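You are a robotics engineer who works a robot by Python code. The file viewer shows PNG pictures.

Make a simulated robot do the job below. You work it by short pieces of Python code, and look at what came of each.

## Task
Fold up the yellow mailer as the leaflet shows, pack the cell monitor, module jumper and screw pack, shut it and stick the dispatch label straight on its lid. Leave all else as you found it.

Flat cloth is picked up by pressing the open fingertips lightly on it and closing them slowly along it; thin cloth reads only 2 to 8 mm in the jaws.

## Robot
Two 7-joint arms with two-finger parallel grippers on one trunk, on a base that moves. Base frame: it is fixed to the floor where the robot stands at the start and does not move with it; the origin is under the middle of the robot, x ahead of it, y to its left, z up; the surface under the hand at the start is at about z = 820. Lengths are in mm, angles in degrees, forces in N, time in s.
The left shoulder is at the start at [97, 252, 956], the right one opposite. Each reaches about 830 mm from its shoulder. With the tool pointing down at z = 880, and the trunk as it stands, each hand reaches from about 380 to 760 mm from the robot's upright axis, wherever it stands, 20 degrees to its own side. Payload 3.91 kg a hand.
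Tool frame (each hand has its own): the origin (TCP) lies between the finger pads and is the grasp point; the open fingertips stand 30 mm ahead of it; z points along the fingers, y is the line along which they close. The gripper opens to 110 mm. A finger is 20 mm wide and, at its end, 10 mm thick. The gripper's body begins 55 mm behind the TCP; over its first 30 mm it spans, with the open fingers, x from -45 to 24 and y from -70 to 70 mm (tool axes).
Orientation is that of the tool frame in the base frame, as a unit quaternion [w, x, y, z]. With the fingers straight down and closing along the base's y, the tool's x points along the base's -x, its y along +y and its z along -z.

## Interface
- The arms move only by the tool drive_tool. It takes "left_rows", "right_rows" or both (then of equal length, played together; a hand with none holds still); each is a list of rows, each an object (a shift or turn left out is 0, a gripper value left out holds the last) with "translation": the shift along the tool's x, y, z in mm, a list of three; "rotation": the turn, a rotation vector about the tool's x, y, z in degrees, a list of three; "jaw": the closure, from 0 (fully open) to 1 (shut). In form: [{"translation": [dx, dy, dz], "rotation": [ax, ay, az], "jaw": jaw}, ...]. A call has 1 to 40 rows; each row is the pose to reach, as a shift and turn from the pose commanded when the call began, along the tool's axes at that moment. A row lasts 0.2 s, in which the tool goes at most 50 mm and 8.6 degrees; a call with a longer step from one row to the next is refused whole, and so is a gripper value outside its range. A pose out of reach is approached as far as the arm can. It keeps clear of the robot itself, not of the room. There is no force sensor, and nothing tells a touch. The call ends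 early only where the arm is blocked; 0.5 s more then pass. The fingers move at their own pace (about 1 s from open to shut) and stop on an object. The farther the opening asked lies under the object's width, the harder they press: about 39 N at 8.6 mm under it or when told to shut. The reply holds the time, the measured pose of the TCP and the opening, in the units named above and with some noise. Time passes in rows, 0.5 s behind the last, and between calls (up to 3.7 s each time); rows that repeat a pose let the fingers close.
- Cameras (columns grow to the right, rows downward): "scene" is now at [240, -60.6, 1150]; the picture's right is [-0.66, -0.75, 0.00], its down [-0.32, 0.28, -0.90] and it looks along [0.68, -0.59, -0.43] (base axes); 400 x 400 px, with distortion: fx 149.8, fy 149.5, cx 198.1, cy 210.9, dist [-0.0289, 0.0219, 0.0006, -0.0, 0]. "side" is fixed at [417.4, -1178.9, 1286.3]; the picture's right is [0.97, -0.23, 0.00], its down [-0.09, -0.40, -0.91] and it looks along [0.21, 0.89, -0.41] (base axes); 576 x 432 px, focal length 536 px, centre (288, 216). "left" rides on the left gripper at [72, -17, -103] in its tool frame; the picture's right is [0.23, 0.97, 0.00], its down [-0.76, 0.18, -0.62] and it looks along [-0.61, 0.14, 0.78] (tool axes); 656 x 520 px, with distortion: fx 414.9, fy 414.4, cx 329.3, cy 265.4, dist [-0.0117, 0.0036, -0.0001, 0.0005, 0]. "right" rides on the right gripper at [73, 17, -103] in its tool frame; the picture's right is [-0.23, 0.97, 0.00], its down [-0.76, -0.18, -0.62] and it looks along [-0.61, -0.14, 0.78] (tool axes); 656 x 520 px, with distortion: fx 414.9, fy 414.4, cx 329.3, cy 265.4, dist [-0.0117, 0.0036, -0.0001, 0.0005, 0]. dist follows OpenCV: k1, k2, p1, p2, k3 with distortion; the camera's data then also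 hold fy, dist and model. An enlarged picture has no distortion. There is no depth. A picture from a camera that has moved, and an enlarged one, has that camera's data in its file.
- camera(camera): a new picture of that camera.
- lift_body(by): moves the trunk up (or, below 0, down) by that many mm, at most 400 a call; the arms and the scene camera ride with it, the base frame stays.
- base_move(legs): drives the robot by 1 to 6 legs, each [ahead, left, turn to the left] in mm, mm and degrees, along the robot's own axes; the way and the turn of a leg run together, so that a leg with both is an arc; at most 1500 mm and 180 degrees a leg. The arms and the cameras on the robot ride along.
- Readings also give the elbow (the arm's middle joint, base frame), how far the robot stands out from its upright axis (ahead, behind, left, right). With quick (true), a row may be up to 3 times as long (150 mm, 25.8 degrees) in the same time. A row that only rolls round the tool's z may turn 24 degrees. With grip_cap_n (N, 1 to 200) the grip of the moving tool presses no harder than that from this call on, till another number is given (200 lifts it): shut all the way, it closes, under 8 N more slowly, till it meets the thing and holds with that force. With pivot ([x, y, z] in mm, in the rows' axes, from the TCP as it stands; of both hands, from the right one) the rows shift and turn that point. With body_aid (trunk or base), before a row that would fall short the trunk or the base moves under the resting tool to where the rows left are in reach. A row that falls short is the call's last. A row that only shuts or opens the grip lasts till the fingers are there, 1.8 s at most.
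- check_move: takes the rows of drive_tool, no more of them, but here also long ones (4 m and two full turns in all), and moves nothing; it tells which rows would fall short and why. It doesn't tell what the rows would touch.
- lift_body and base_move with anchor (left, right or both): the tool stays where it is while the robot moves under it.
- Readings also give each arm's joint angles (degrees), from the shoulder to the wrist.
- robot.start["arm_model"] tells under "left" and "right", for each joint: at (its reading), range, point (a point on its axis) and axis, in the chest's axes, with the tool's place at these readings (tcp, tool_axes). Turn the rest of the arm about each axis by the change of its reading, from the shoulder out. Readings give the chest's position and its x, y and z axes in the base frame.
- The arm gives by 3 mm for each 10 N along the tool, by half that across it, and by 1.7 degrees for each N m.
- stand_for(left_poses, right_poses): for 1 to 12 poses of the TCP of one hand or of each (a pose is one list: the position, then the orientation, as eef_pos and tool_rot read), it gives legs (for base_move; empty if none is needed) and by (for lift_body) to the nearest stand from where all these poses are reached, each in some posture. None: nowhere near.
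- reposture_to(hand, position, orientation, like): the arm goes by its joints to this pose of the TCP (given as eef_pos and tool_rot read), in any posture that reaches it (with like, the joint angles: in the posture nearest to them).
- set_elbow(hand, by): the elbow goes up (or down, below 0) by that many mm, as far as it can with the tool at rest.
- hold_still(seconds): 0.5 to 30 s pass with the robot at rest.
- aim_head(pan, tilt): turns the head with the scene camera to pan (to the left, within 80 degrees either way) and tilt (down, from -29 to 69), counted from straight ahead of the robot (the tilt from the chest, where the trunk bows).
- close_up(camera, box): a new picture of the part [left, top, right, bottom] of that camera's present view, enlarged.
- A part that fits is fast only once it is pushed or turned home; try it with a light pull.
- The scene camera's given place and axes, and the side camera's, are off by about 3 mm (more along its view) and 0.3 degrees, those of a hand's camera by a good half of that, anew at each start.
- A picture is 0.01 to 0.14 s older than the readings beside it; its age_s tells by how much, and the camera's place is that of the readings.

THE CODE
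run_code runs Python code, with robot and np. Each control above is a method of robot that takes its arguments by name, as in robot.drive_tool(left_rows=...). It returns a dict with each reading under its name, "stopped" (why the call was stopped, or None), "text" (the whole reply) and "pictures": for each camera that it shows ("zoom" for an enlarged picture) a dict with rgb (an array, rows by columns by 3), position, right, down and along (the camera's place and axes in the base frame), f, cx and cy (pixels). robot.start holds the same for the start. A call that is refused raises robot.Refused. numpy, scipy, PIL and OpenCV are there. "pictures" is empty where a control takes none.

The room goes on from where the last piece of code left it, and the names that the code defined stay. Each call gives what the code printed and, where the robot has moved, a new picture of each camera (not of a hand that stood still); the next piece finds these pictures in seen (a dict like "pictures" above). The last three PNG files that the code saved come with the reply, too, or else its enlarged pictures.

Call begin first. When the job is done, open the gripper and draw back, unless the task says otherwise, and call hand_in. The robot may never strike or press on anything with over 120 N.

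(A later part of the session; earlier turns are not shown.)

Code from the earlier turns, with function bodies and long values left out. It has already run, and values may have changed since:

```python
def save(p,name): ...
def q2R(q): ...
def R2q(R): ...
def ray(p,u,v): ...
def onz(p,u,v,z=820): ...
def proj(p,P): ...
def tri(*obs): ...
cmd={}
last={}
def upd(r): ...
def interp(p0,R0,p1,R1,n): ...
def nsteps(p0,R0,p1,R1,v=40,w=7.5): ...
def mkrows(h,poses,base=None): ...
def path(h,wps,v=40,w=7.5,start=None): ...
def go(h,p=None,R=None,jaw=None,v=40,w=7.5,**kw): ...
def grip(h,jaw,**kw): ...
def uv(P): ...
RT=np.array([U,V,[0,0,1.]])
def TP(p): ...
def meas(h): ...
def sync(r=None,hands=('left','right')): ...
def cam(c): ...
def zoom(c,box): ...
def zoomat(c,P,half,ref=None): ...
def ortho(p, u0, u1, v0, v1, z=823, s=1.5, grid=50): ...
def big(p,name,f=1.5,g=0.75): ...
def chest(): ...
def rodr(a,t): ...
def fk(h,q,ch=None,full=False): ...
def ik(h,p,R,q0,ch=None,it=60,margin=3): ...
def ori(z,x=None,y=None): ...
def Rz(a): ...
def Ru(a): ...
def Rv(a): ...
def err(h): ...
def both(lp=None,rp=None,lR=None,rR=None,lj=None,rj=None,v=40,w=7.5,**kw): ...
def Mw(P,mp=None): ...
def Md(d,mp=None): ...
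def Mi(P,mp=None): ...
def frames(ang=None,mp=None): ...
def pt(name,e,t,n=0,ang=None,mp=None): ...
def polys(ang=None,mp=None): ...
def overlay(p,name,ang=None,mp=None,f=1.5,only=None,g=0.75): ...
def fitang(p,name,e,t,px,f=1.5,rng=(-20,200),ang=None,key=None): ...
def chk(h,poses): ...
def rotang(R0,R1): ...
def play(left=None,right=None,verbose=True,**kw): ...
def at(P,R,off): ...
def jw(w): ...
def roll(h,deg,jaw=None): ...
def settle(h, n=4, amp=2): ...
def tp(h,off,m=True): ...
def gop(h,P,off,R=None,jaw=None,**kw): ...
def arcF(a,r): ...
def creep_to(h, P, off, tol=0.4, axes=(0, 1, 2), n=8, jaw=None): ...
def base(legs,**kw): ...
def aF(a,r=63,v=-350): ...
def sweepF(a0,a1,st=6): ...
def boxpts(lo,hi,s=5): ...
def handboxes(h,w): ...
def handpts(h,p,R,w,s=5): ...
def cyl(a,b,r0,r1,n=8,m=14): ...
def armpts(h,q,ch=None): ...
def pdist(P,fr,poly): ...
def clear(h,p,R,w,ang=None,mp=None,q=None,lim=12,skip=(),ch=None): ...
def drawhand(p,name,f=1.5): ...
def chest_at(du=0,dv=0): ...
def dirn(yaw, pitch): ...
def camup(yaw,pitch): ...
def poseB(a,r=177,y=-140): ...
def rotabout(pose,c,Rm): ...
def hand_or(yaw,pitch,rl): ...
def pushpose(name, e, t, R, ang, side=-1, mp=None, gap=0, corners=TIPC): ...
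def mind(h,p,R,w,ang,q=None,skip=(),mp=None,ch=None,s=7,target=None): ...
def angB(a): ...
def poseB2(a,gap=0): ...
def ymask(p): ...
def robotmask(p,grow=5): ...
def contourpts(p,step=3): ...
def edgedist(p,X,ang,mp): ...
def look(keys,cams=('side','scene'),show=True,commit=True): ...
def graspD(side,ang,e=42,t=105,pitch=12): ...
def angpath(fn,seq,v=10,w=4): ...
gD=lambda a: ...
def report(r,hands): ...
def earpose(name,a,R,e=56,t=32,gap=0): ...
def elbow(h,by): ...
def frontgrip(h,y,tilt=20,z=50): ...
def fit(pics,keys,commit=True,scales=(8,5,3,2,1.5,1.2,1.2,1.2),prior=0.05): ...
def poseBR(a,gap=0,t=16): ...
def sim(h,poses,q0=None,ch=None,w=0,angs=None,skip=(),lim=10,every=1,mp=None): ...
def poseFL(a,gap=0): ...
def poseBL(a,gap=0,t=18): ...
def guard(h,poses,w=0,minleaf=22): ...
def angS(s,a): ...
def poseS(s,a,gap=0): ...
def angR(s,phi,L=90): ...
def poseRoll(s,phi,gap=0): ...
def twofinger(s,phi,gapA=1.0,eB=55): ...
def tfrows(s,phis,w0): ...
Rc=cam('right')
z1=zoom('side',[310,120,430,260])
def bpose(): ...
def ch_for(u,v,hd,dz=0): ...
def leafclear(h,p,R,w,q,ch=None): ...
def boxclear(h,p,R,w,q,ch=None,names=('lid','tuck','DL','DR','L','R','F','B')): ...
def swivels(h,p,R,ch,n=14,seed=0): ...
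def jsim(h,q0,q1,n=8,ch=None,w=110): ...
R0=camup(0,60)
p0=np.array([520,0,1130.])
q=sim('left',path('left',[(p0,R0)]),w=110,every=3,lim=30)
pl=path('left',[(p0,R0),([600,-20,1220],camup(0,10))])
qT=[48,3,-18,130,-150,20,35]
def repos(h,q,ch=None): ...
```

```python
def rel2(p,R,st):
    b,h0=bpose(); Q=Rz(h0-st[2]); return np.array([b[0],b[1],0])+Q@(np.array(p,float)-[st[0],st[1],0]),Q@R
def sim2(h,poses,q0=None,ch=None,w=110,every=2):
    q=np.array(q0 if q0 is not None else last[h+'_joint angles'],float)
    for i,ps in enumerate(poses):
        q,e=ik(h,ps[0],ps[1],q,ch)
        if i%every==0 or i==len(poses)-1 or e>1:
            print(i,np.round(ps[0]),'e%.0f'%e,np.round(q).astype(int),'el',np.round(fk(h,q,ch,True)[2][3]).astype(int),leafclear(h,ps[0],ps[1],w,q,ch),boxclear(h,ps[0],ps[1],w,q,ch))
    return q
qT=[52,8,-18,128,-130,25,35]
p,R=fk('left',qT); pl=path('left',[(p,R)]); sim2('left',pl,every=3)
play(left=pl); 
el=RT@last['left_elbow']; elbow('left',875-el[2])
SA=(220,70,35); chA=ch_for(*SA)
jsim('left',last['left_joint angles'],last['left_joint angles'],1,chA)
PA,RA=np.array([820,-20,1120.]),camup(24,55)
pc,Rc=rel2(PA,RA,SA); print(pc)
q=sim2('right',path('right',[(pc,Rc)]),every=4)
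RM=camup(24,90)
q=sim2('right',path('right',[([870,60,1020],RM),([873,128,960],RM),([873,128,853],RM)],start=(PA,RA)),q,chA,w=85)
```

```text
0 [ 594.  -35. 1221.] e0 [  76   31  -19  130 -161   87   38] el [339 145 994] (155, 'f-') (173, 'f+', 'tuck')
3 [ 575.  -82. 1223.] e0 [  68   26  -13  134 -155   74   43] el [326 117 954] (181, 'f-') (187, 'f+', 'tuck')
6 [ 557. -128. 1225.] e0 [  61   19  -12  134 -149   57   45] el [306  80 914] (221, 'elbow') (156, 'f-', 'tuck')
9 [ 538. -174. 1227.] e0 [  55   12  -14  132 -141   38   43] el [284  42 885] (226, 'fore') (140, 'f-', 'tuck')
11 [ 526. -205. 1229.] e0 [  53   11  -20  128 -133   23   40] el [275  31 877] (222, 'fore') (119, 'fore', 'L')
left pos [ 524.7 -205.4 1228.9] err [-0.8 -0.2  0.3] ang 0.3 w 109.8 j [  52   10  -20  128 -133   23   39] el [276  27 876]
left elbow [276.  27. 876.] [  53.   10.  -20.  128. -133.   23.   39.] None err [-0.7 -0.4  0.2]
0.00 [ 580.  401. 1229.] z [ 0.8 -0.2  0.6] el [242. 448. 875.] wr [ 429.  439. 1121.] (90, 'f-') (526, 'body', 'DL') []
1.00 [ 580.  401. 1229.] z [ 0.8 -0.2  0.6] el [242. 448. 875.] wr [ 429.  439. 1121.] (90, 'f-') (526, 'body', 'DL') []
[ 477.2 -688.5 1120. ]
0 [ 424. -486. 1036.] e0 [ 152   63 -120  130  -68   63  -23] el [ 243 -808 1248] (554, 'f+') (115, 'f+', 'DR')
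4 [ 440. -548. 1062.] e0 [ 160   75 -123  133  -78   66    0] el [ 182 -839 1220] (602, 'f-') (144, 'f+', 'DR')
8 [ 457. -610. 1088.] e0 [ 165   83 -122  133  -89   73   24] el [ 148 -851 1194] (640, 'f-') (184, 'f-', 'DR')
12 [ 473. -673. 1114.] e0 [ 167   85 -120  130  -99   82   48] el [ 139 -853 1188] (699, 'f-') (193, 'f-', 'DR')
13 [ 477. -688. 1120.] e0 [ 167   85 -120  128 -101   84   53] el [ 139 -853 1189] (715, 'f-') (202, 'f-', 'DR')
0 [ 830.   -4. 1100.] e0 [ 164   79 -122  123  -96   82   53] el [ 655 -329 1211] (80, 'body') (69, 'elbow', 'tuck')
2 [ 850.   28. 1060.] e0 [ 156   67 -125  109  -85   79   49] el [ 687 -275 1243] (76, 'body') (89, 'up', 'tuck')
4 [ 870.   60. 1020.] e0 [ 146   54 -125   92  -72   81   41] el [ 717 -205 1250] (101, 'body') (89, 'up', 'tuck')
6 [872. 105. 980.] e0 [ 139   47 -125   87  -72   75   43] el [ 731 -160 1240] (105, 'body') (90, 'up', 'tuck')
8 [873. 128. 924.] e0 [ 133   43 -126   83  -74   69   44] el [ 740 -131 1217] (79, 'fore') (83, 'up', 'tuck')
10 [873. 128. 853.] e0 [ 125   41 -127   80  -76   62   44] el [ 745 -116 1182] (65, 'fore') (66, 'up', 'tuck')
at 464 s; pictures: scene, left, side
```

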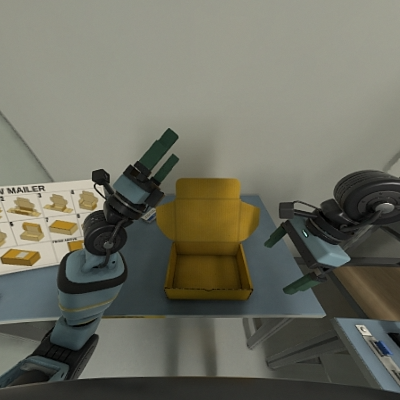

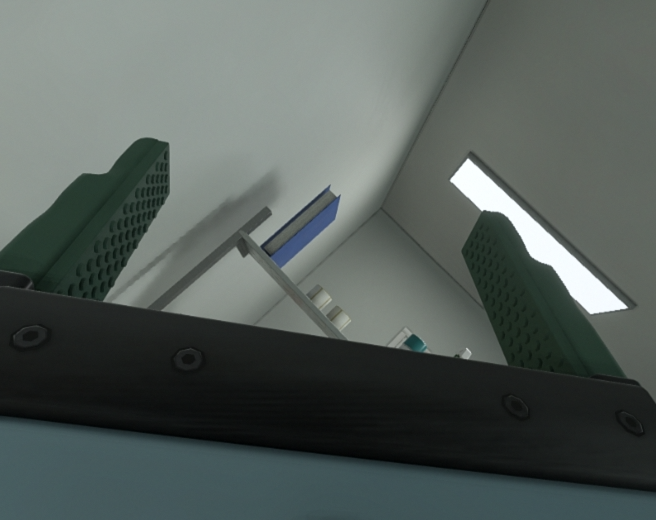

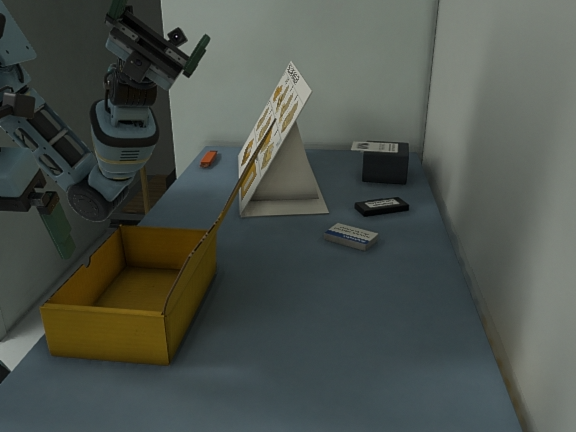

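```python
def leg_to(u,v,hd):
    b,h0=bpose(); d=Rz(-h0)@np.array([u-b[0],v-b[1],0]); return [float(d[0]),float(d[1]),float(hd-h0)]
base([leg_to(39,60,0)])
PA,RA=np.array([800,-20,1150.]),camup(24,45)
pc,Rc=rel2(PA,RA,SA); pl=path('right',[(cmd['right'][0]+[0,-60,90],camup(70,55)),(pc,Rc)]); sim2('right',pl,every=4)
print(bpose())
```

```text
base None [37.1 54.5  0. ] -20.1 []
0 [ 419. -159. 1051.] e0 [ 152   65 -118  130  -64   64  -28] el [ 234 -487 1243] (267, 'f+') (120, 'f+', 'L')
4 [ 423. -218. 1121.] e0 [ 162   82 -115  131  -63   68  -15] el [ 153 -522 1200] (355, 'f+') (177, 'f+', 'lid')
8 [ 437. -273. 1133.] e0 [ 166   90 -113  135  -81   71   14] el [ 120 -528 1168] (380, 'f-') (183, 'f+', 'lid')
12 [ 450. -328. 1144.] e0 [ 167   92 -112  137  -99   80   43] el [ 114 -529 1162] (402, 'f-') (199, 'f+', 'lid')
14 [ 457. -355. 1150.] e0 [ 167   90 -112  136 -106   85   56] el [ 120 -528 1169] (423, 'f-') (189, 'f-', 'lid')
(array([37.1, 54.7]), -0.5)
at 469 s; pictures: scene, right, left, side
```

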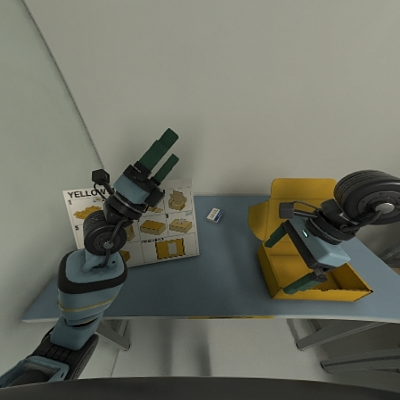

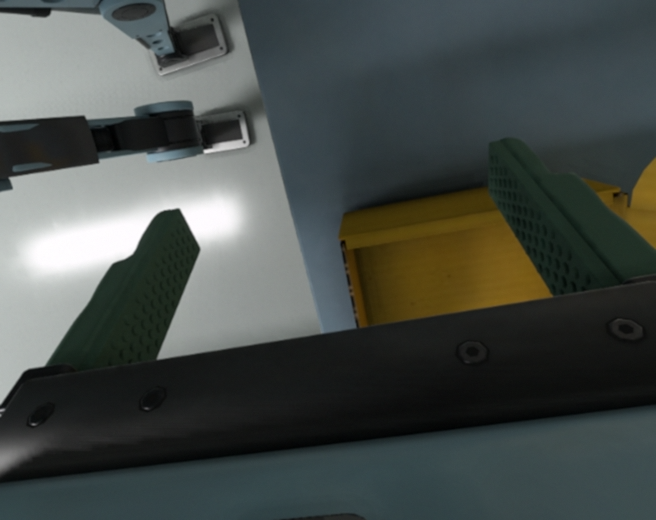

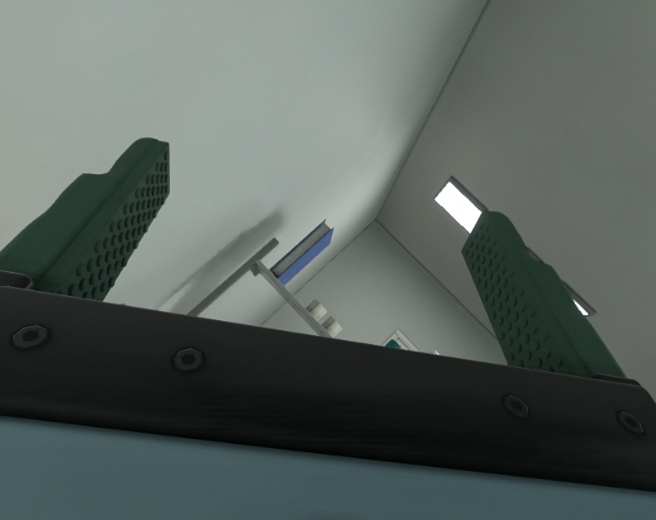

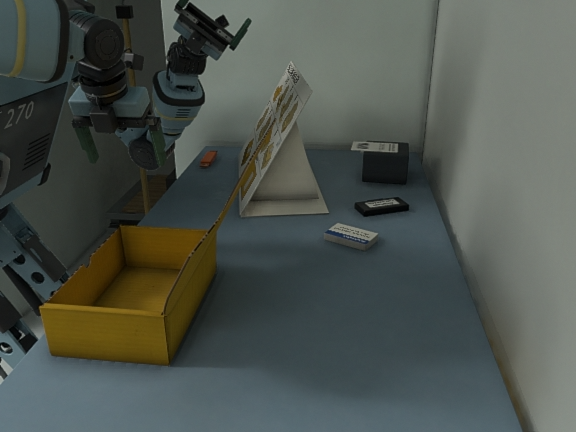

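```python
play(right=pl)
base([leg_to(37,55,35)])
base([leg_to(150,60,35)])
print(bpose(),last['stands out'],meas('right')[0],meas('left')[0],RT@last['left_elbow'],RT@last['right_elbow'])
```

```text
right pos [ 456.8 -354.6 1150.2] err [-0.2  0.8  0.2] ang 0.5 w 109.4 j [ 149   90  -95  136 -106   86   56] el [ 119 -530 1170]
base None [36.7 56.8  0. ] 15.9 []
base None [150.2  59.2   0. ] 15.1 []
(array([150.6,  59.3]), 34.7) [558.0, 284.0, 363.0, 653.0] [ 731.3  -42.2 1149.4] [ 513.5  390.9 1228.4] [174.6 440.4 878.2] [ 554.1 -375.3 1170.2]
at 478 s; pictures: scene, right, left, side
```

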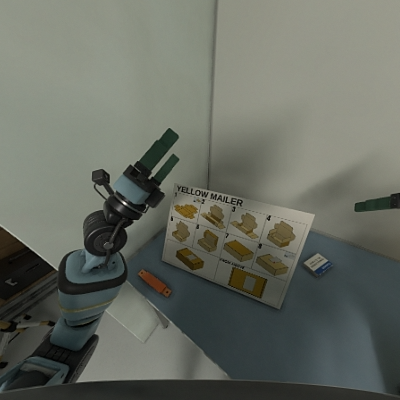

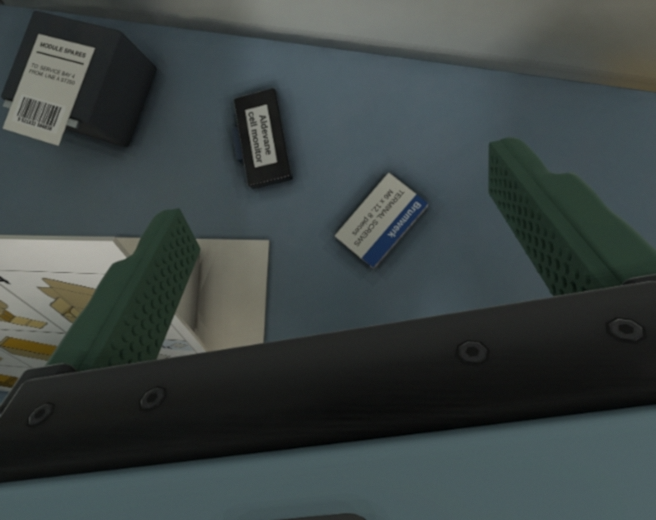

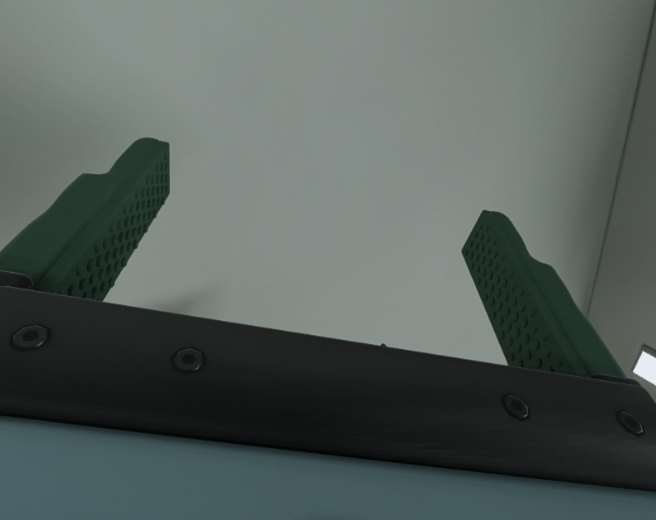

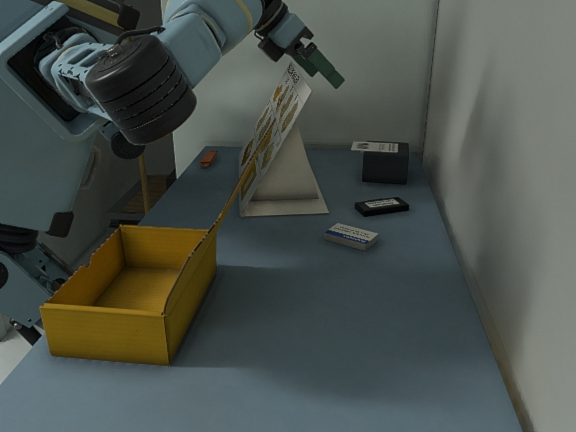

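```python
R1=cam('right')
zl=zoom('right',[0,0,190,150]); big(zl,'a.png',1.3)
zm=zoom('right',[200,70,450,268]); big(zm,'b.png',1.3)
save(ortho(R1,650,1000,-120,200,z=833,s=2.2),'c.png')
```

```text
at 478 s; pictures: a.png, b.png, c.png
```

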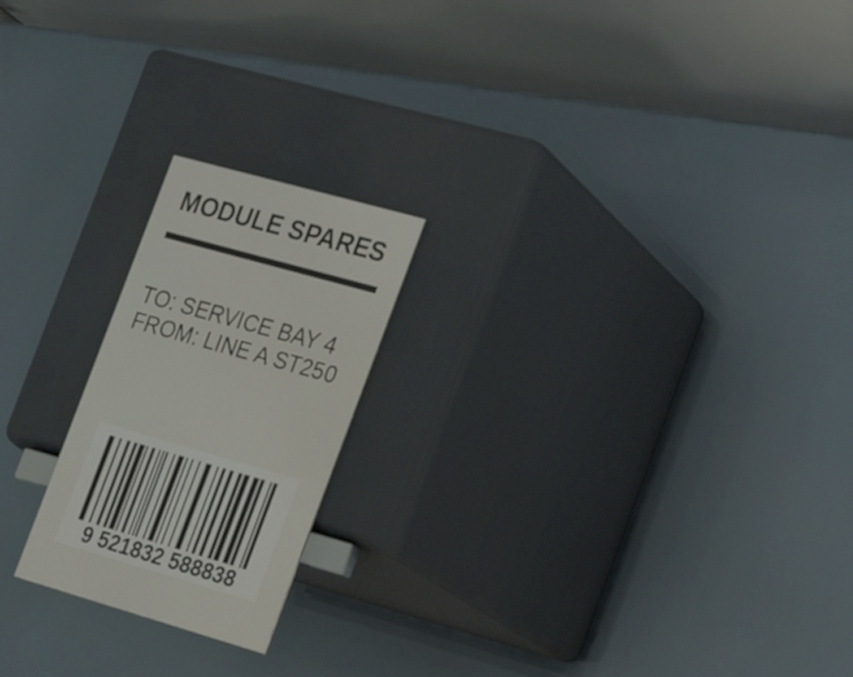

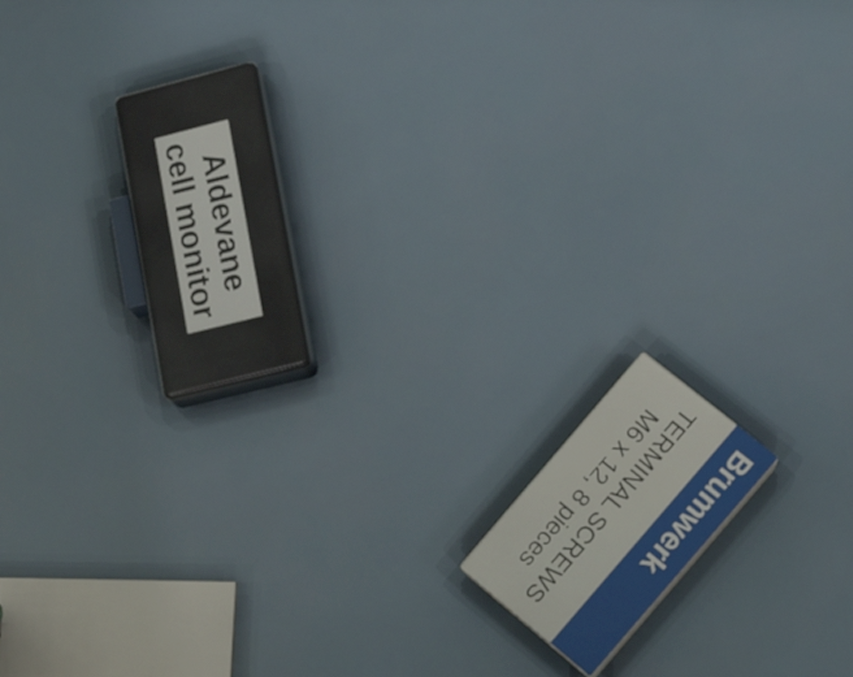

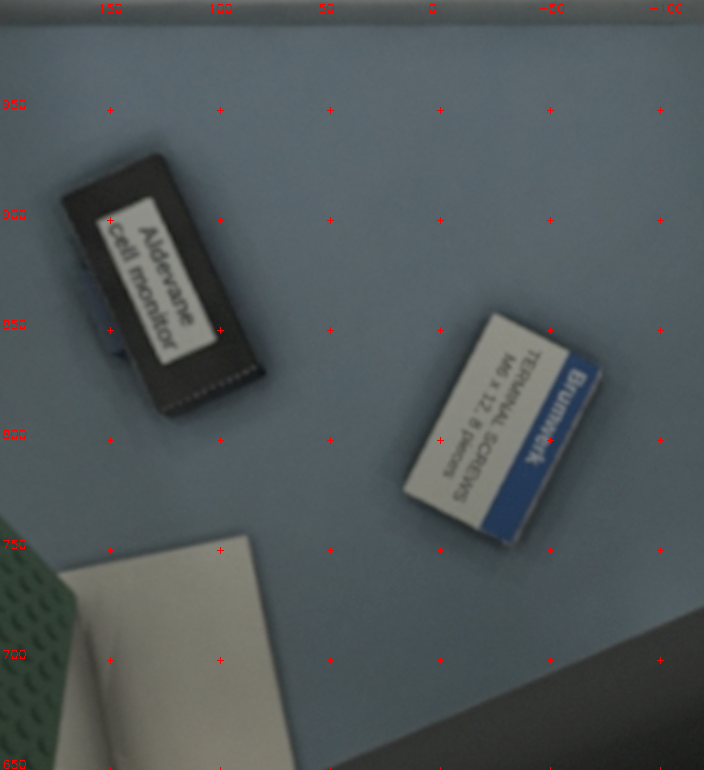

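```python
f=1.3
LABC=[]
for nm,a,b in[('nearR',(264,653),(229,93)),('nearL',(14,576),(237,66)),('farL',(174,155),(374,73)),('farR',(426,219),(373,101))]:
    X,e=tri((zl,a[0]/f,a[1]/f),(z1,*b)); print(nm,X,e); LABC.append(X)
LABC=np.array(LABC); zL=LABC[:,2].mean()
print([np.linalg.norm(LABC[i]-LABC[(i+1)%4]) for i in range(4)])
for nm,a in[('bar R front',(350,575)),('bar R back',(357,543)),('bar L front',(14,478)),('top R front',(400,560)),('top R back',(543,140)),('top L back',(152,48)),('top L front',(5,440))]: print(nm,onz(zl,a[0]/f,a[1]/f,zL-1))
print(onz(zl,577/f,662/f),onz(zl,705/f,312/f))
for a,b in[((461,567),(189,318)),((644,352),(314,349)),((778,461),(275,385))]: print('sp',tri((zm,a[0]/f,a[1]/f),(z1,*b)))
for a,b in[((155,138),(359,244)),((229,120),(377,259)),((263,316),(291,270)),((188,334),(273,253))]: print('cm',tri((zm,a[0]/f,a[1]/f),(z1,*b)))
base([leg_to(215,66,35)])
print(bpose(),last['stands out'],meas('right')[0],meas('left')[0],RT@last['left_elbow'],RT@last['right_elbow'])
```

```text
nearR [801.2 327.1 892.5] [0.4, 0.4]
nearL [807.5 403.1 893.5] [0.5, 0.5]
farL [921.6 392.3 894.2] [0.3, 0.3]
farR [915.4 316.5 893.1] [0.1, 0.1]
[np.float64(76.26559337898193), np.float64(114.63158090961174), np.float64(76.01679752924136), np.float64(114.72616994484426)]
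bar R front [824.  309.9 892.3]
bar R back [832.2 310.5 892.3]
bar L front [832.  412.9 892.3]
top R front [830.1 297.5 892.3]
top R back [940.1 291.3 892.3]
top L back [949.6 410.2 892.3]
top L front [841.3 418.9 892.3]
[832.1 301.4 820. ] [938.5 292.1 820. ]
sp (array([778.5,  15.7, 833.7]), [1.3, 1.3])
sp (array([857.8, -25.3, 835. ]), [1.0, 1.0])
sp (array([832.5, -73.7, 832.9]), [1.2, 1.2])
cm (array([898.2, 153.8, 835.4]), [0.1, 0.1])
cm (array([909.4, 130.1, 834.1]), [0.1, 0.1])
cm (array([846.6, 101.1, 834.5]), [1.7, 1.7])
cm (array([834.7, 123.8, 837.5]), [1.4, 1.4])
base None [214.3  63.2   0. ] 15.2 []
(array([214.6,  63.1]), 34.8) [558.0, 284.0, 363.0, 653.0] [ 795.9  -31.2 1150.2] [ 575.6  399.1 1230.2] [240.  447.  871.5] [ 618.5 -366.2 1169.2]
at 481 s; pictures: scene, right, left, side
```

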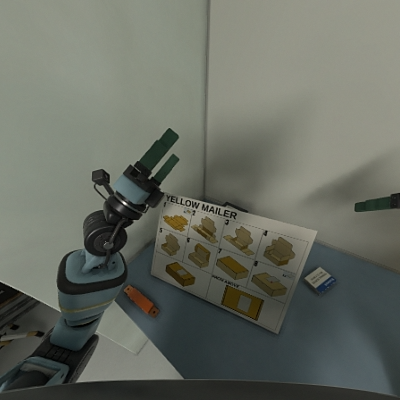

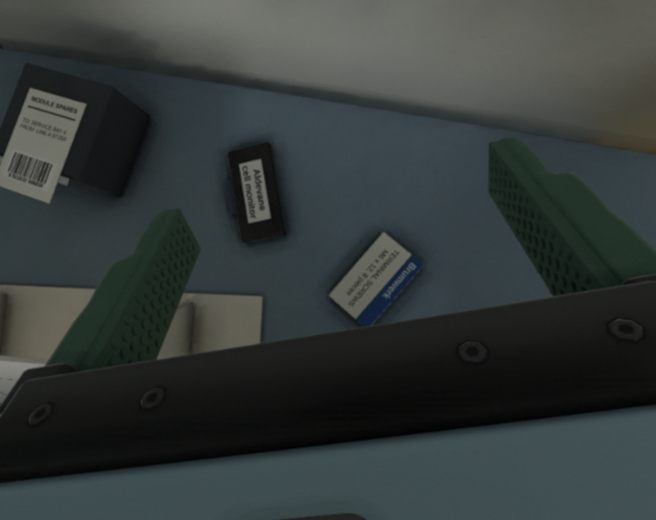

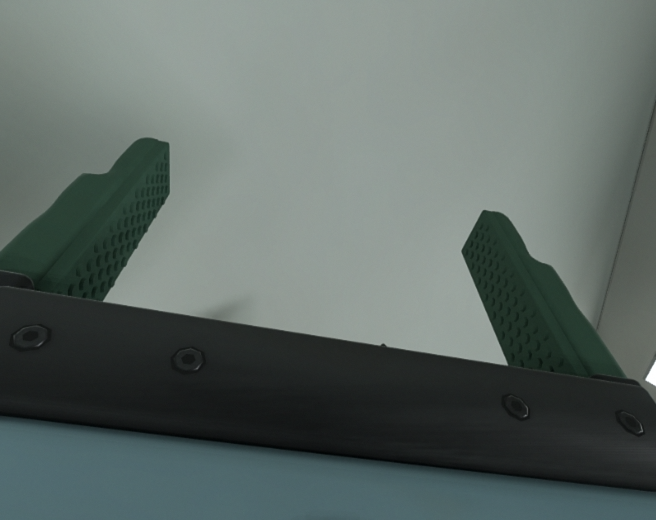

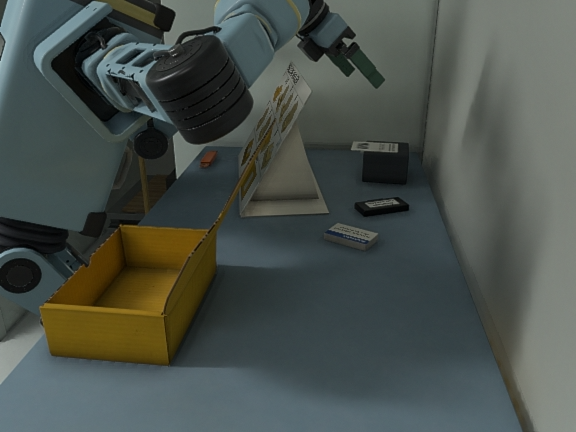

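```python
def now(h,w=110):
    q=np.array(last[h+'_joint angles'],float); p,R=meas(h); a=leafclear(h,p,R,w,q); b=boxclear(h,p,R,w,q); 
    P=np.concatenate(list(handpts(h,p,R,w,10).values())+list(armpts(h,q).values()))
    print(h,'leaf',a,'box',b,'umax %.0f vmax %.0f'%(P[:,0].max(),P[:,1].max())); return min(a[0],b[0])
RM=camup(24.3,83)
G=np.array([869,128.5,823.])
pG=at(G,RM,[0,0,30])
pl=path('right',[([835,10,1080],camup(24,65)),([855,70,1000],RM)],v=30)
q=sim2('right',pl,every=2)
sim2('right',path('right',[(pG+[0,0,70],RM),(pG,RM)],start=pl[-1][:2]),q,w=85)
play(right=pl); now('right')
```

```text
0 [ 806.  -21. 1133.] e0 [ 147   87  -97  132 -105   85   56] el [ 631 -355 1178] (74, 'f-') (43, 'elbow', 'tuck')
2 [ 825.   -0. 1098.] e0 [ 143   80 -100  124 -101   84   54] el [ 656 -328 1192] (68, 'f-') (48, 'elbow', 'tuck')
4 [ 840.   25. 1060.] e0 [ 139   72 -103  115  -96   83   53] el [ 682 -293 1202] (61, 'body') (52, 'up', 'tuck')
6 [ 850.   55. 1020.] e0 [ 134   64 -106  105  -91   82   51] el [ 706 -249 1204] (69, 'wrist') (53, 'up', 'tuck')
7 [ 855.   70. 1000.] e0 [ 132   60 -106   99  -88   82   49] el [ 717 -225 1202] (75, 'body') (48, 'up', 'tuck')
0 [859.  89. 974.] e0 [ 129   56 -107   97  -89   79   50] el [ 724 -206 1195] (76, 'j6') (45, 'up', 'tuck')
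2 [866. 127. 923.] e0 [ 123   49 -109   90  -91   73   52] el [ 736 -164 1177] (57, 'fore') (39, 'up', 'tuck')
4 [866. 127. 853.] e0 [ 116   47 -111   87  -94   65   52] el [ 738 -152 1147] (48, 'fore') (22, 'elbow', 'tuck')
right pos [853.8  70.3 998.7] err [-1.2  0.3 -1.3] ang 0.2 w 109.4 j [ 131   60 -105  100  -88   82   50] el [ 716 -229 1202]
right leaf (74, 'body') box (46, 'up', 'tuck') umax 947 vmax 139
at 483 s; pictures: scene, right, side
```

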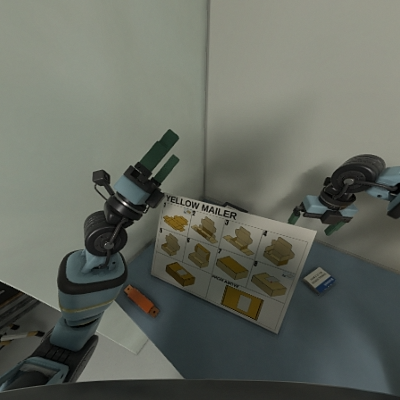

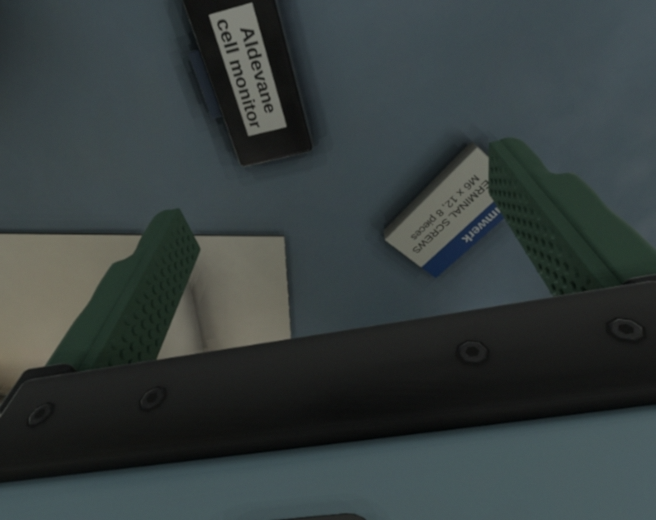

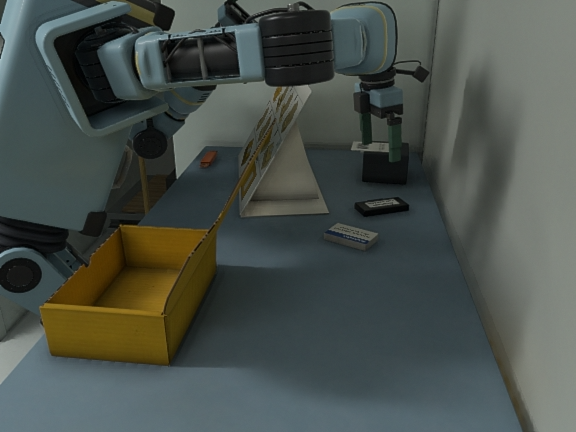

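```python
elbow('right',45)
pl=path('right',[(pG+[0,0,60],RM,jw(80))],v=25)
q=sim2('right',pl+path('right',[(pG,RM)],start=pl[-1][:2]),w=85)
play(right=pl); now('right',80)
c=cam('right'); save(ortho(c,780,960,40,220,z=834,s=3.5,grid=20),'a.png')
```

```text
right elbow [ 713. -219. 1243.] [ 145.   56. -124.  100.  -81.   74.   49.] None err [-2.3 -0.9 -0.5]
0 [857.  81. 983.] e0 [ 142   54 -125   98  -81   72   49] el [ 716 -205 1237] (75, 'body') (78, 'up', 'tuck')
2 [861. 104. 948.] e0 [ 137   50 -125   94  -82   67   51] el [ 726 -177 1226] (68, 'j6') (74, 'up', 'tuck')
4 [866. 127. 913.] e0 [ 132   45 -125   90  -83   63   51] el [ 734 -149 1212] (56, 'fore') (70, 'up', 'tuck')
6 [866. 127. 853.] e0 [ 126   43 -127   87  -86   57   52] el [ 739 -135 1184] (47, 'fore') (58, 'up', 'tuck')
right pos [864.2 127.  911.7] err [-1.5  0.  -1.1] ang 0.1 w 79.6 j [ 130   46 -122   90  -85   65   52] el [ 735 -151 1205]
right leaf (54, 'fore') box (63, 'up', 'tuck') umax 957 vmax 189
at 486 s; pictures: scene, right, side, a.png
```

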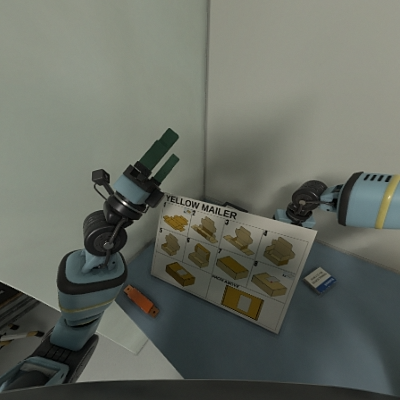

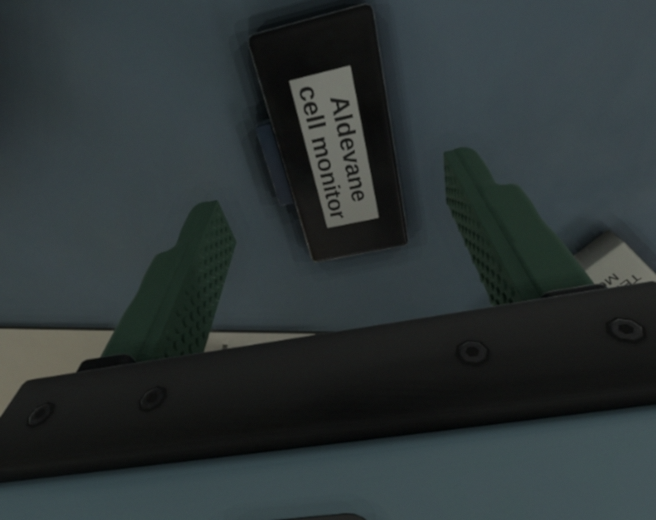

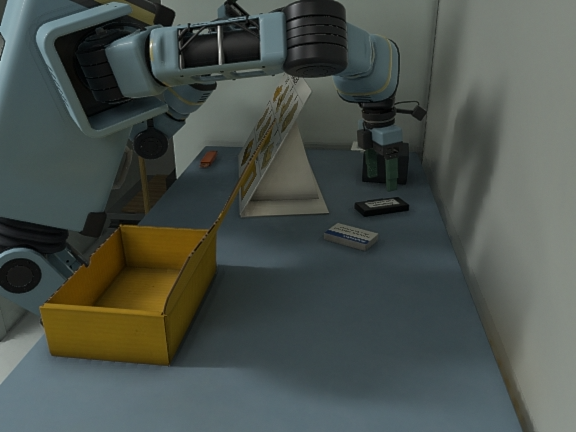

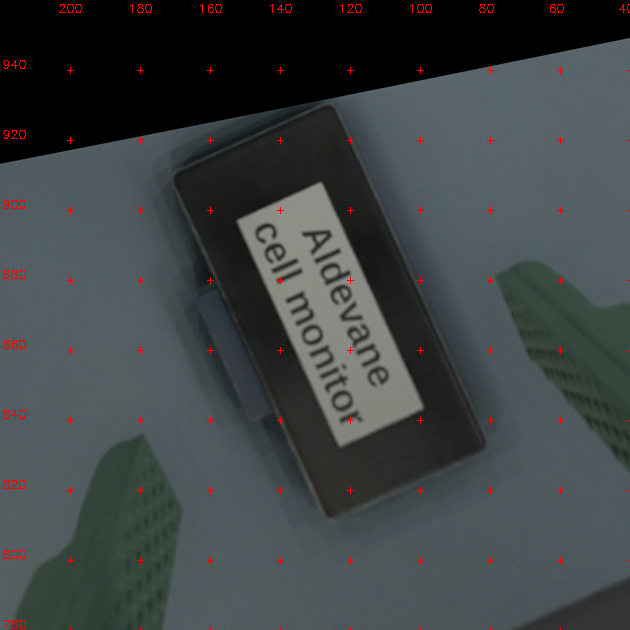

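```python
go('right',pG+[1,0,1],RM,v=15); now('right',80)
grip('right',1,grip_cap_n=25)
go('right',pG+[0,0,50],RM,v=15); now('right',55)
```

```text
EXTRA ['stopped in row 4 (right hand): the arm was blocked; the commanded pose is now the measured one']
STOPPED stopped in row 4 (right hand): the arm was blocked; the commanded pose is now the measured one
right wanted [866.7 127.  853.8]
right pos [866.2 127.  867.3] err [0. 0. 0.] ang 0.0 w 79.7 j [ 125   45 -123   88  -88   60   52] el [ 739 -142 1180]
Traceback (most recent call last):
  File "code107", line 1, in <module>
    go('right',pG+[1,0,1],RM,v=15); now('right',80)
    ~~^^^^^^^^^^^^^^^^^^^^^^^^^^^^
  File "code4", line 58, in go
    return play(**{h:path(h,[(p,R,jaw)],v,w)},**kw)
  File "code20", line 19, in play
    sync(r,list(T)); report(r,T); raise RuntimeError('move fell short')
                                  ^^^^^^^^^^^^^^^^^^^^^^^^^^^^^^^^^^^^^
RuntimeError: move fell short
at 487 s; pictures: scene, right, side
```

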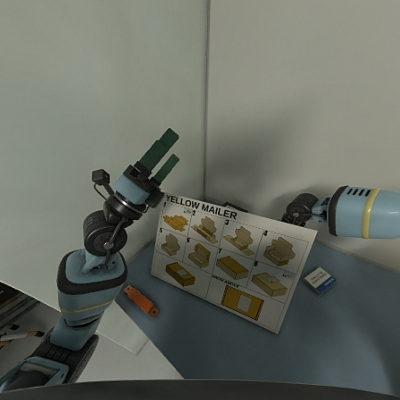

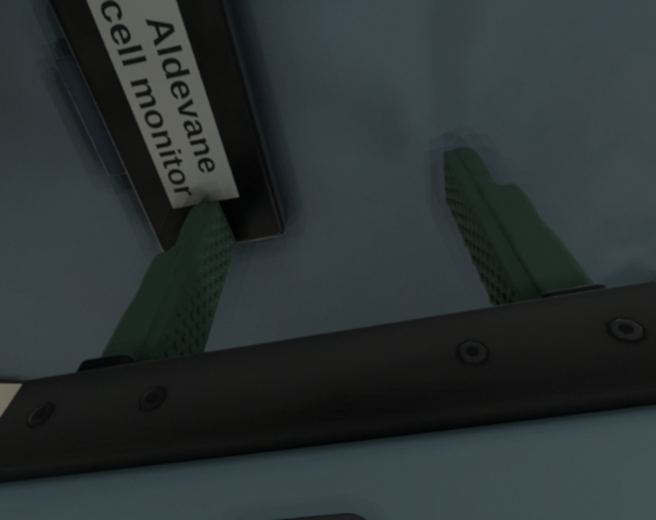

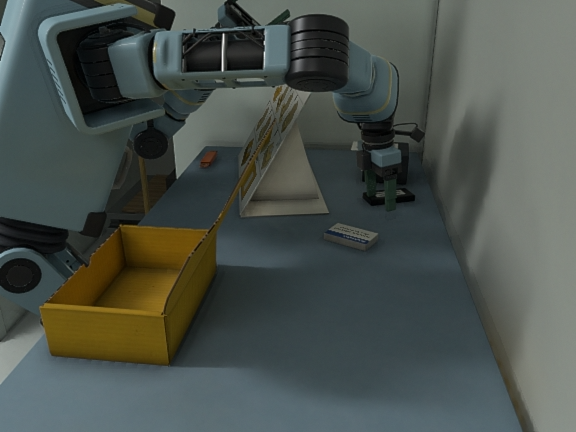

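```python
print(last['text'])
go('right',cmd['right'][0]+[0,0,45],RM,v=15); now('right',80)
c=cam('right'); save(ortho(c,780,980,60,260,z=834,s=3.5,grid=20),'a.png')
z3=zoom('side',[310,120,430,260]); big(z3,'b.png',1.5)
```

```text
time_s: 486.9
left_eef_pos: [677.3, 182.6, 1229.1]
left_tool_rot: [0.578, 0.461, 0.057, 0.671]
left_gripper_width: 109.8
left_joint angles: [52.6, 9.9, -19.5, 128.2, -132.9, 23.2, 39.0]
left_elbow: [372.3, 339.4, 873.3]
right_eef_pos: [858.6, -170.9, 867.3]
right_tool_rot: [-0.003, 0.997, 0.042, 0.061]
right_gripper_width: 79.7
right_joint angles: [125.0, 45.2, -122.6, 88.1, -87.6, 60.4, 52.4]
right_elbow: [648.6, -381.9, 1180.5]
right joints allow a turn about the tool's z of: [120.0, -220.0]
trunk travel left (down, up): [-417.0, 98.0]
robot x, y, heading: [223.3, -12.5, 15.2]
stands out: [652.0, 284.0, 363.0, 550.0]
chest position: [262.9, -0.2, 1162.8]
chest axes: [[0.8737, 0.2389, -0.4237], [-0.2637, 0.9646, 0.0], [0.4087, 0.1118, 0.9058]]
head pan, tilt: [0.0, 39.9]
stopped in row 4 (right hand): the arm was blocked; the commanded pose is now the measured one
right pos [865.6 128.4 912.5] err [-0.6  1.4  0.2] ang 0.1 w 79.6 j [ 129   47 -121   90  -86   66   52] el [ 734 -152 1201]
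right leaf (55, 'fore') box (60, 'up', 'tuck') umax 959 vmax 191
at 488 s; pictures: scene, right, side, a.png, b.png
```

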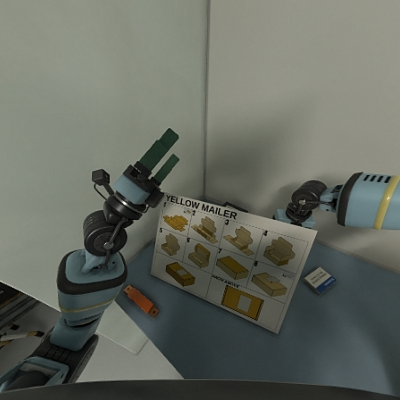

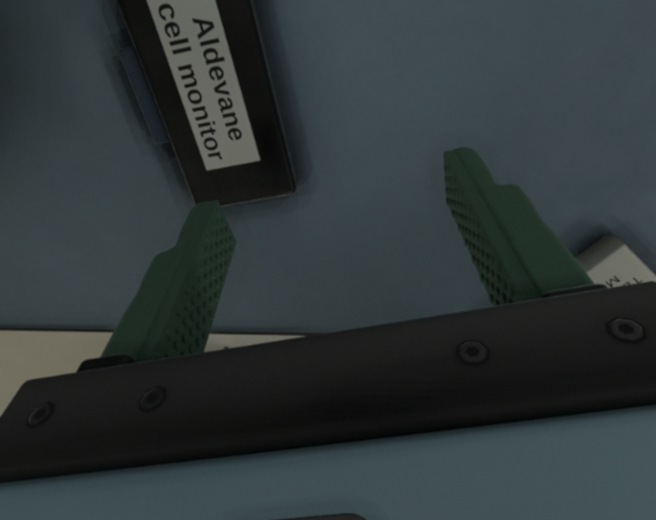

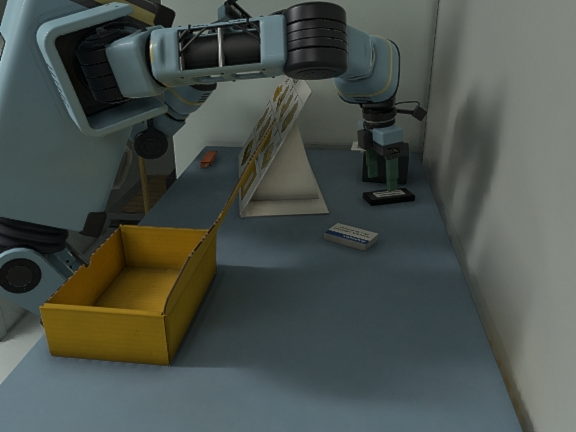

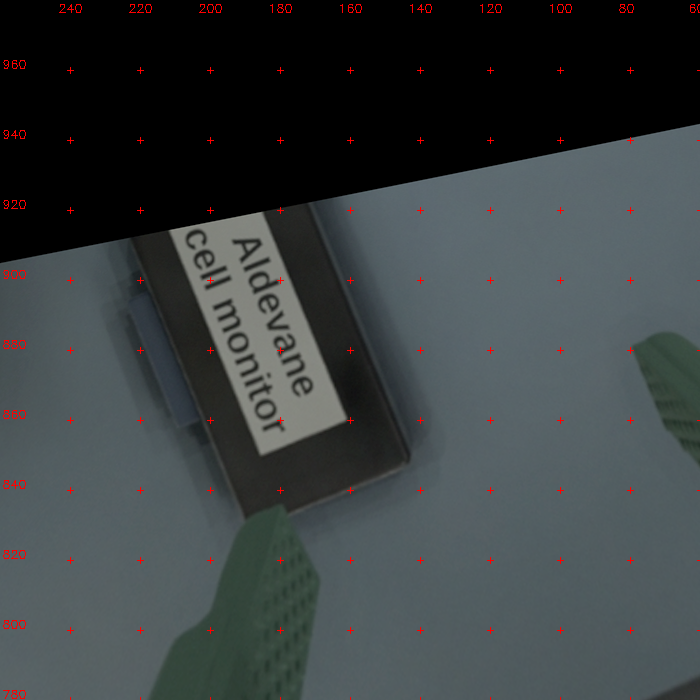

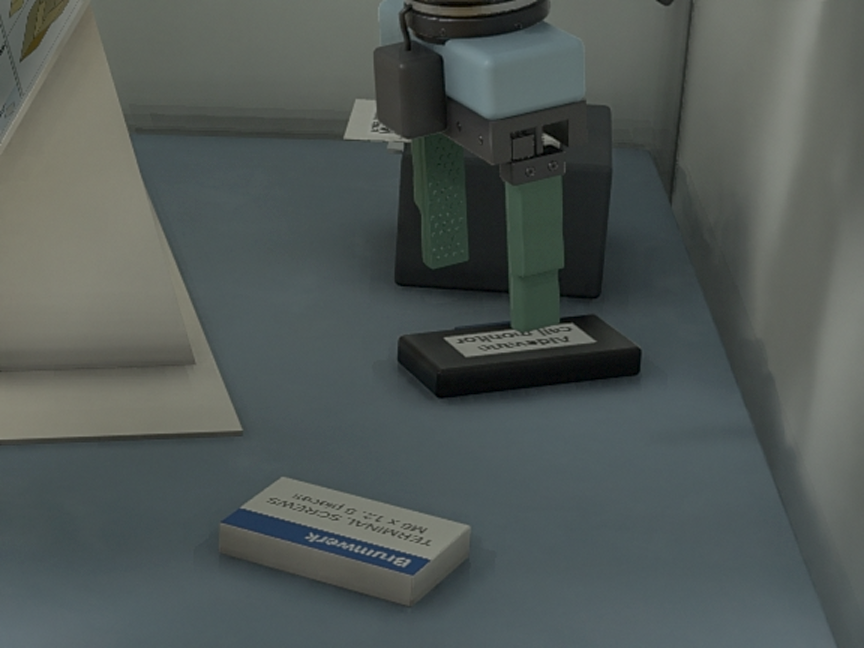

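```python
print(onz(z3,242/1.5,432/1.5),onz(z3,437/1.5,397/1.5),onz(z3,640/1.5,373/1.5))
for zz in(820,):print('wall',onz(z3,672/1.5,200/1.5),onz(z3,835/1.5,648/1.5))
for pitch,back,rl in((83,5,0),(88,12,0),(90,15,0),(90,0,180),(95,0,180)):
    R=hand_or(21.8,pitch,rl); Gm=np.array([887.8,189,823.])-back*dirn(21.8,0); p=at(Gm,R,[0,0,30])
    q0=np.array(last['right_joint angles'],float); q0[6]-=rl
    q,e=ik('right',p+[0,0,60],R,q0); q,e=ik('right',p,R,q)
    P=np.concatenate(list(handpts('right',p,R,80,10).values())+list(armpts('right',q).values()))
    print(pitch,back,rl,round(e,1),np.round(q),np.round(fk('right',q,full=True)[2][3]),leafclear('right',p,R,80,q),boxclear('right',p,R,80,q),P[:,0].max().round())
```

```text
[758.9  94.2 820. ] [850.7 146.8 820. ] [951.4 188.7 820. ]
wall [998.3 465.6 820. ] [997.6 -90.  820. ]
83 5 0 0.1 [ 120.   34. -120.   74.  -84.   61.   52.] [ 740.  -80. 1164.] (43, 'fore') (78, 'elbow', 'tuck') 973.0
88 12 0 0.1 [ 119.   33. -119.   71.  -79.   65.   47.] [ 739.  -72. 1161.] (48, 'fore') (83, 'elbow', 'tuck') 977.0
90 15 0 0.1 [ 119.   33. -119.   69.  -77.   66.   46.] [ 738.  -68. 1159.] (50, 'fore') (85, 'elbow', 'tuck') 979.0
90 0 180 0.1 [ 118.   30. -118.   63.  -75.   67. -138.] [ 737.  -56. 1154.] (55, 'fore') (93, 'elbow', 'tuck') 953.0
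95 0 180 0.1 [ 116.   27. -118.   55.  -69.   72. -144.] [ 733.  -38. 1147.] (57, 'fore') (96, 'up', 'DL') 972.0
at 488 s; pictures: none, as the robot has not moved
```

```python
RM=camup(21.8,86); G=np.array([887.8,189,823.])-7*dirn(21.8,0); pG=at(G,RM,[0,0,30])
go('right',pG+[0,0,55],RM,jw(85),v=20); now('right',85)
go('right',pG+[0,0,20],RM,v=12); now('right',85)
upd(robot.hold_still(seconds=1))
c=cam('right'); save(ortho(c,800,970,110,280,z=834,s=3.5,grid=20),'a.png')
```

```text
right pos [879.2 187.  906.2] err [-0.1  1.3 -1.7] ang 0.4 w 84.1 j [ 124   35 -117   74  -80   69   50] el [ 739  -82 1188]
right leaf (58, 'fore') box (89, 'elbow', 'tuck') umax 977 vmax 251
right pos [877.7 185.6 872.9] err [-1.7 -0.  -0. ] ang 0.2 w 84.1 j [ 121   34 -118   73  -81   66   49] el [ 739  -78 1169]
right leaf (48, 'fore') box (81, 'elbow', 'tuck') umax 976 vmax 249
at 491 s; pictures: scene, right, side, a.png
```

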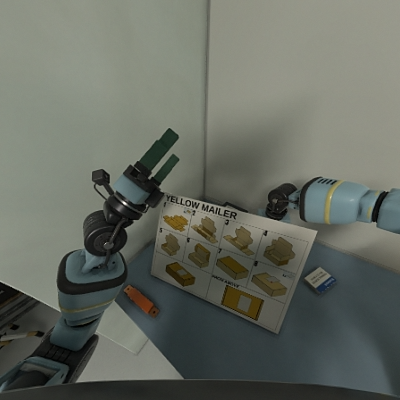

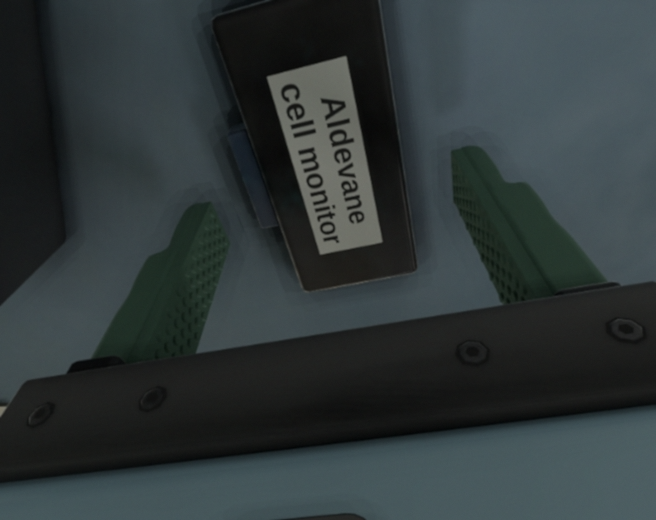

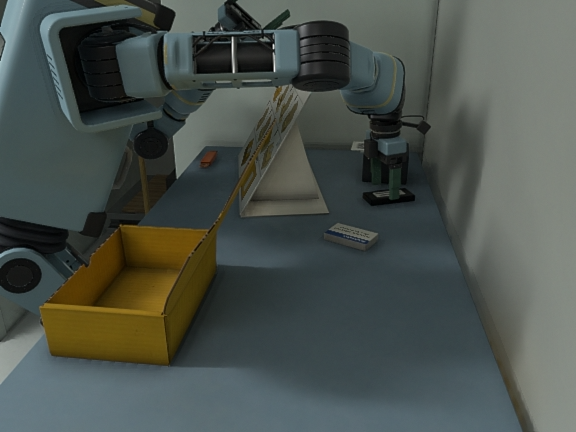

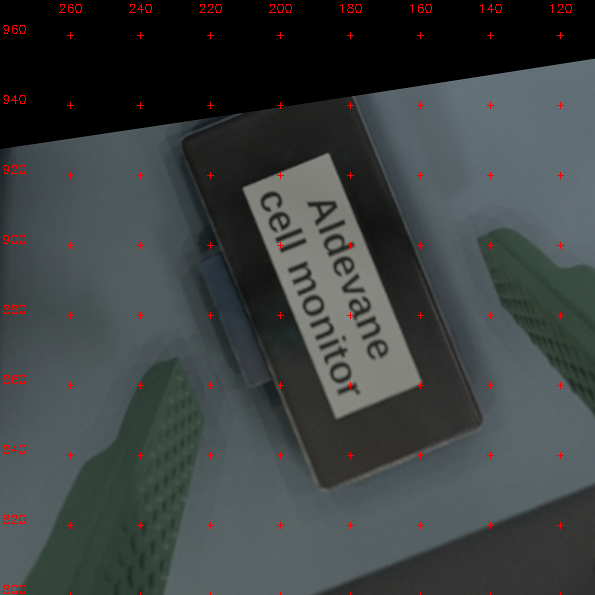

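```python
go('right',pG+[2,0,0.5],RM,v=5); now('right',85)
grip('right',1,grip_cap_n=25)
go('right',pG+[0,0,50],RM,v=15); now('right',55)
```

```text
right pos [880.8 185.4 852.4] err [-0.5 -0.2 -1. ] ang 0.2 w 84.1 j [ 120   33 -120   71  -80   63   49] el [ 738  -73 1161]
right leaf (47, 'fore') box (81, 'elbow', 'tuck') umax 979 vmax 249
right pos [880.9 185.3 852.3] err [-0.5 -0.3 -1.1] ang 0.2 w 59.1 j [ 120   33 -120   71  -80   63   49] el [ 738  -73 1161]
right pos [878.2 186.4 901.7] err [-1.2  0.8 -1.2] ang 0.2 w 59.1 j [ 125   35 -118   74  -79   68   49] el [ 739  -84 1185]
right leaf (57, 'fore') box (87, 'elbow', 'tuck') umax 977 vmax 250
at 495 s; pictures: scene, right, side
```

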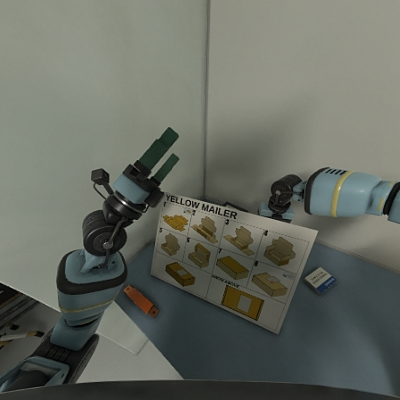

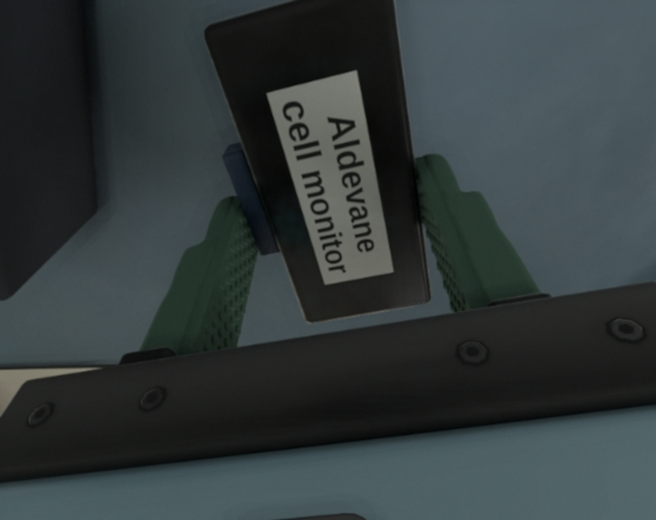

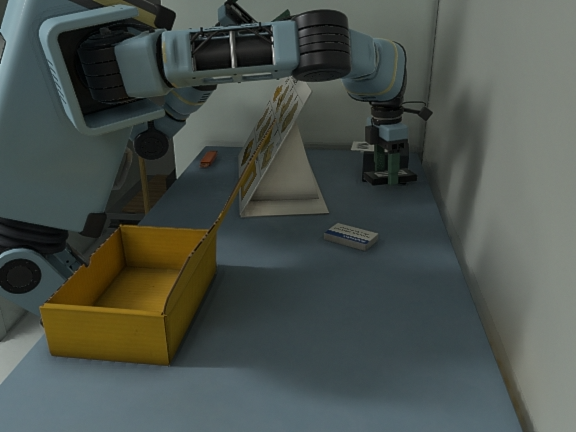

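```python
pl=path('right',[([865,110,960],RM),([850,40,1040],camup(24,75)),([810,-40,1150],camup(24,55))],v=30)
q=sim2('right',pl,w=60)
play(right=pl); m=now('right',60)
print(last['right_gripper_width'])
```

```text
0 [876. 167. 917.] e0 [ 127   39 -118   79  -80   69   50] el [ 739 -106 1195] (64, 'fore') (79, 'up', 'tuck')
2 [869. 129. 946.] e0 [ 132   46 -119   87  -80   72   51] el [ 734 -149 1211] (76, 'fore') (69, 'up', 'tuck')
4 [861.  92. 980.] e0 [ 138   53 -119   96  -83   74   51] el [ 722 -196 1224] (80, 'body') (69, 'up', 'tuck')
6 [ 854.   58. 1020.] e0 [ 145   62 -119  105  -87   77   52] el [ 702 -244 1229] (71, 'wrist') (73, 'up', 'tuck')
8 [ 842.   24. 1062.] e0 [ 152   70 -118  113  -91   80   52] el [ 678 -290 1224] (65, 'body') (75, 'up', 'tuck')
10 [ 826.   -8. 1106.] e0 [ 159   79 -115  121  -95   85   52] el [ 652 -329 1207] (85, 'body') (65, 'elbow', 'tuck')
12 [ 810.  -40. 1150.] e0 [ 166   86 -111  127  -97   90   50] el [ 629 -356 1184] (116, 'f-') (49, 'elbow', 'tuck')
right pos [ 809.2  -38.8 1149. ] err [-0.8  1.2 -1. ] ang 0.1 w 59.1 j [ 156   86 -101  127  -97   90   50] el [ 630 -354 1183]
right leaf (114, 'f-') box (46, 'elbow', 'tuck') umax 849 vmax 12
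59.1
at 498 s; pictures: scene, right, side
```

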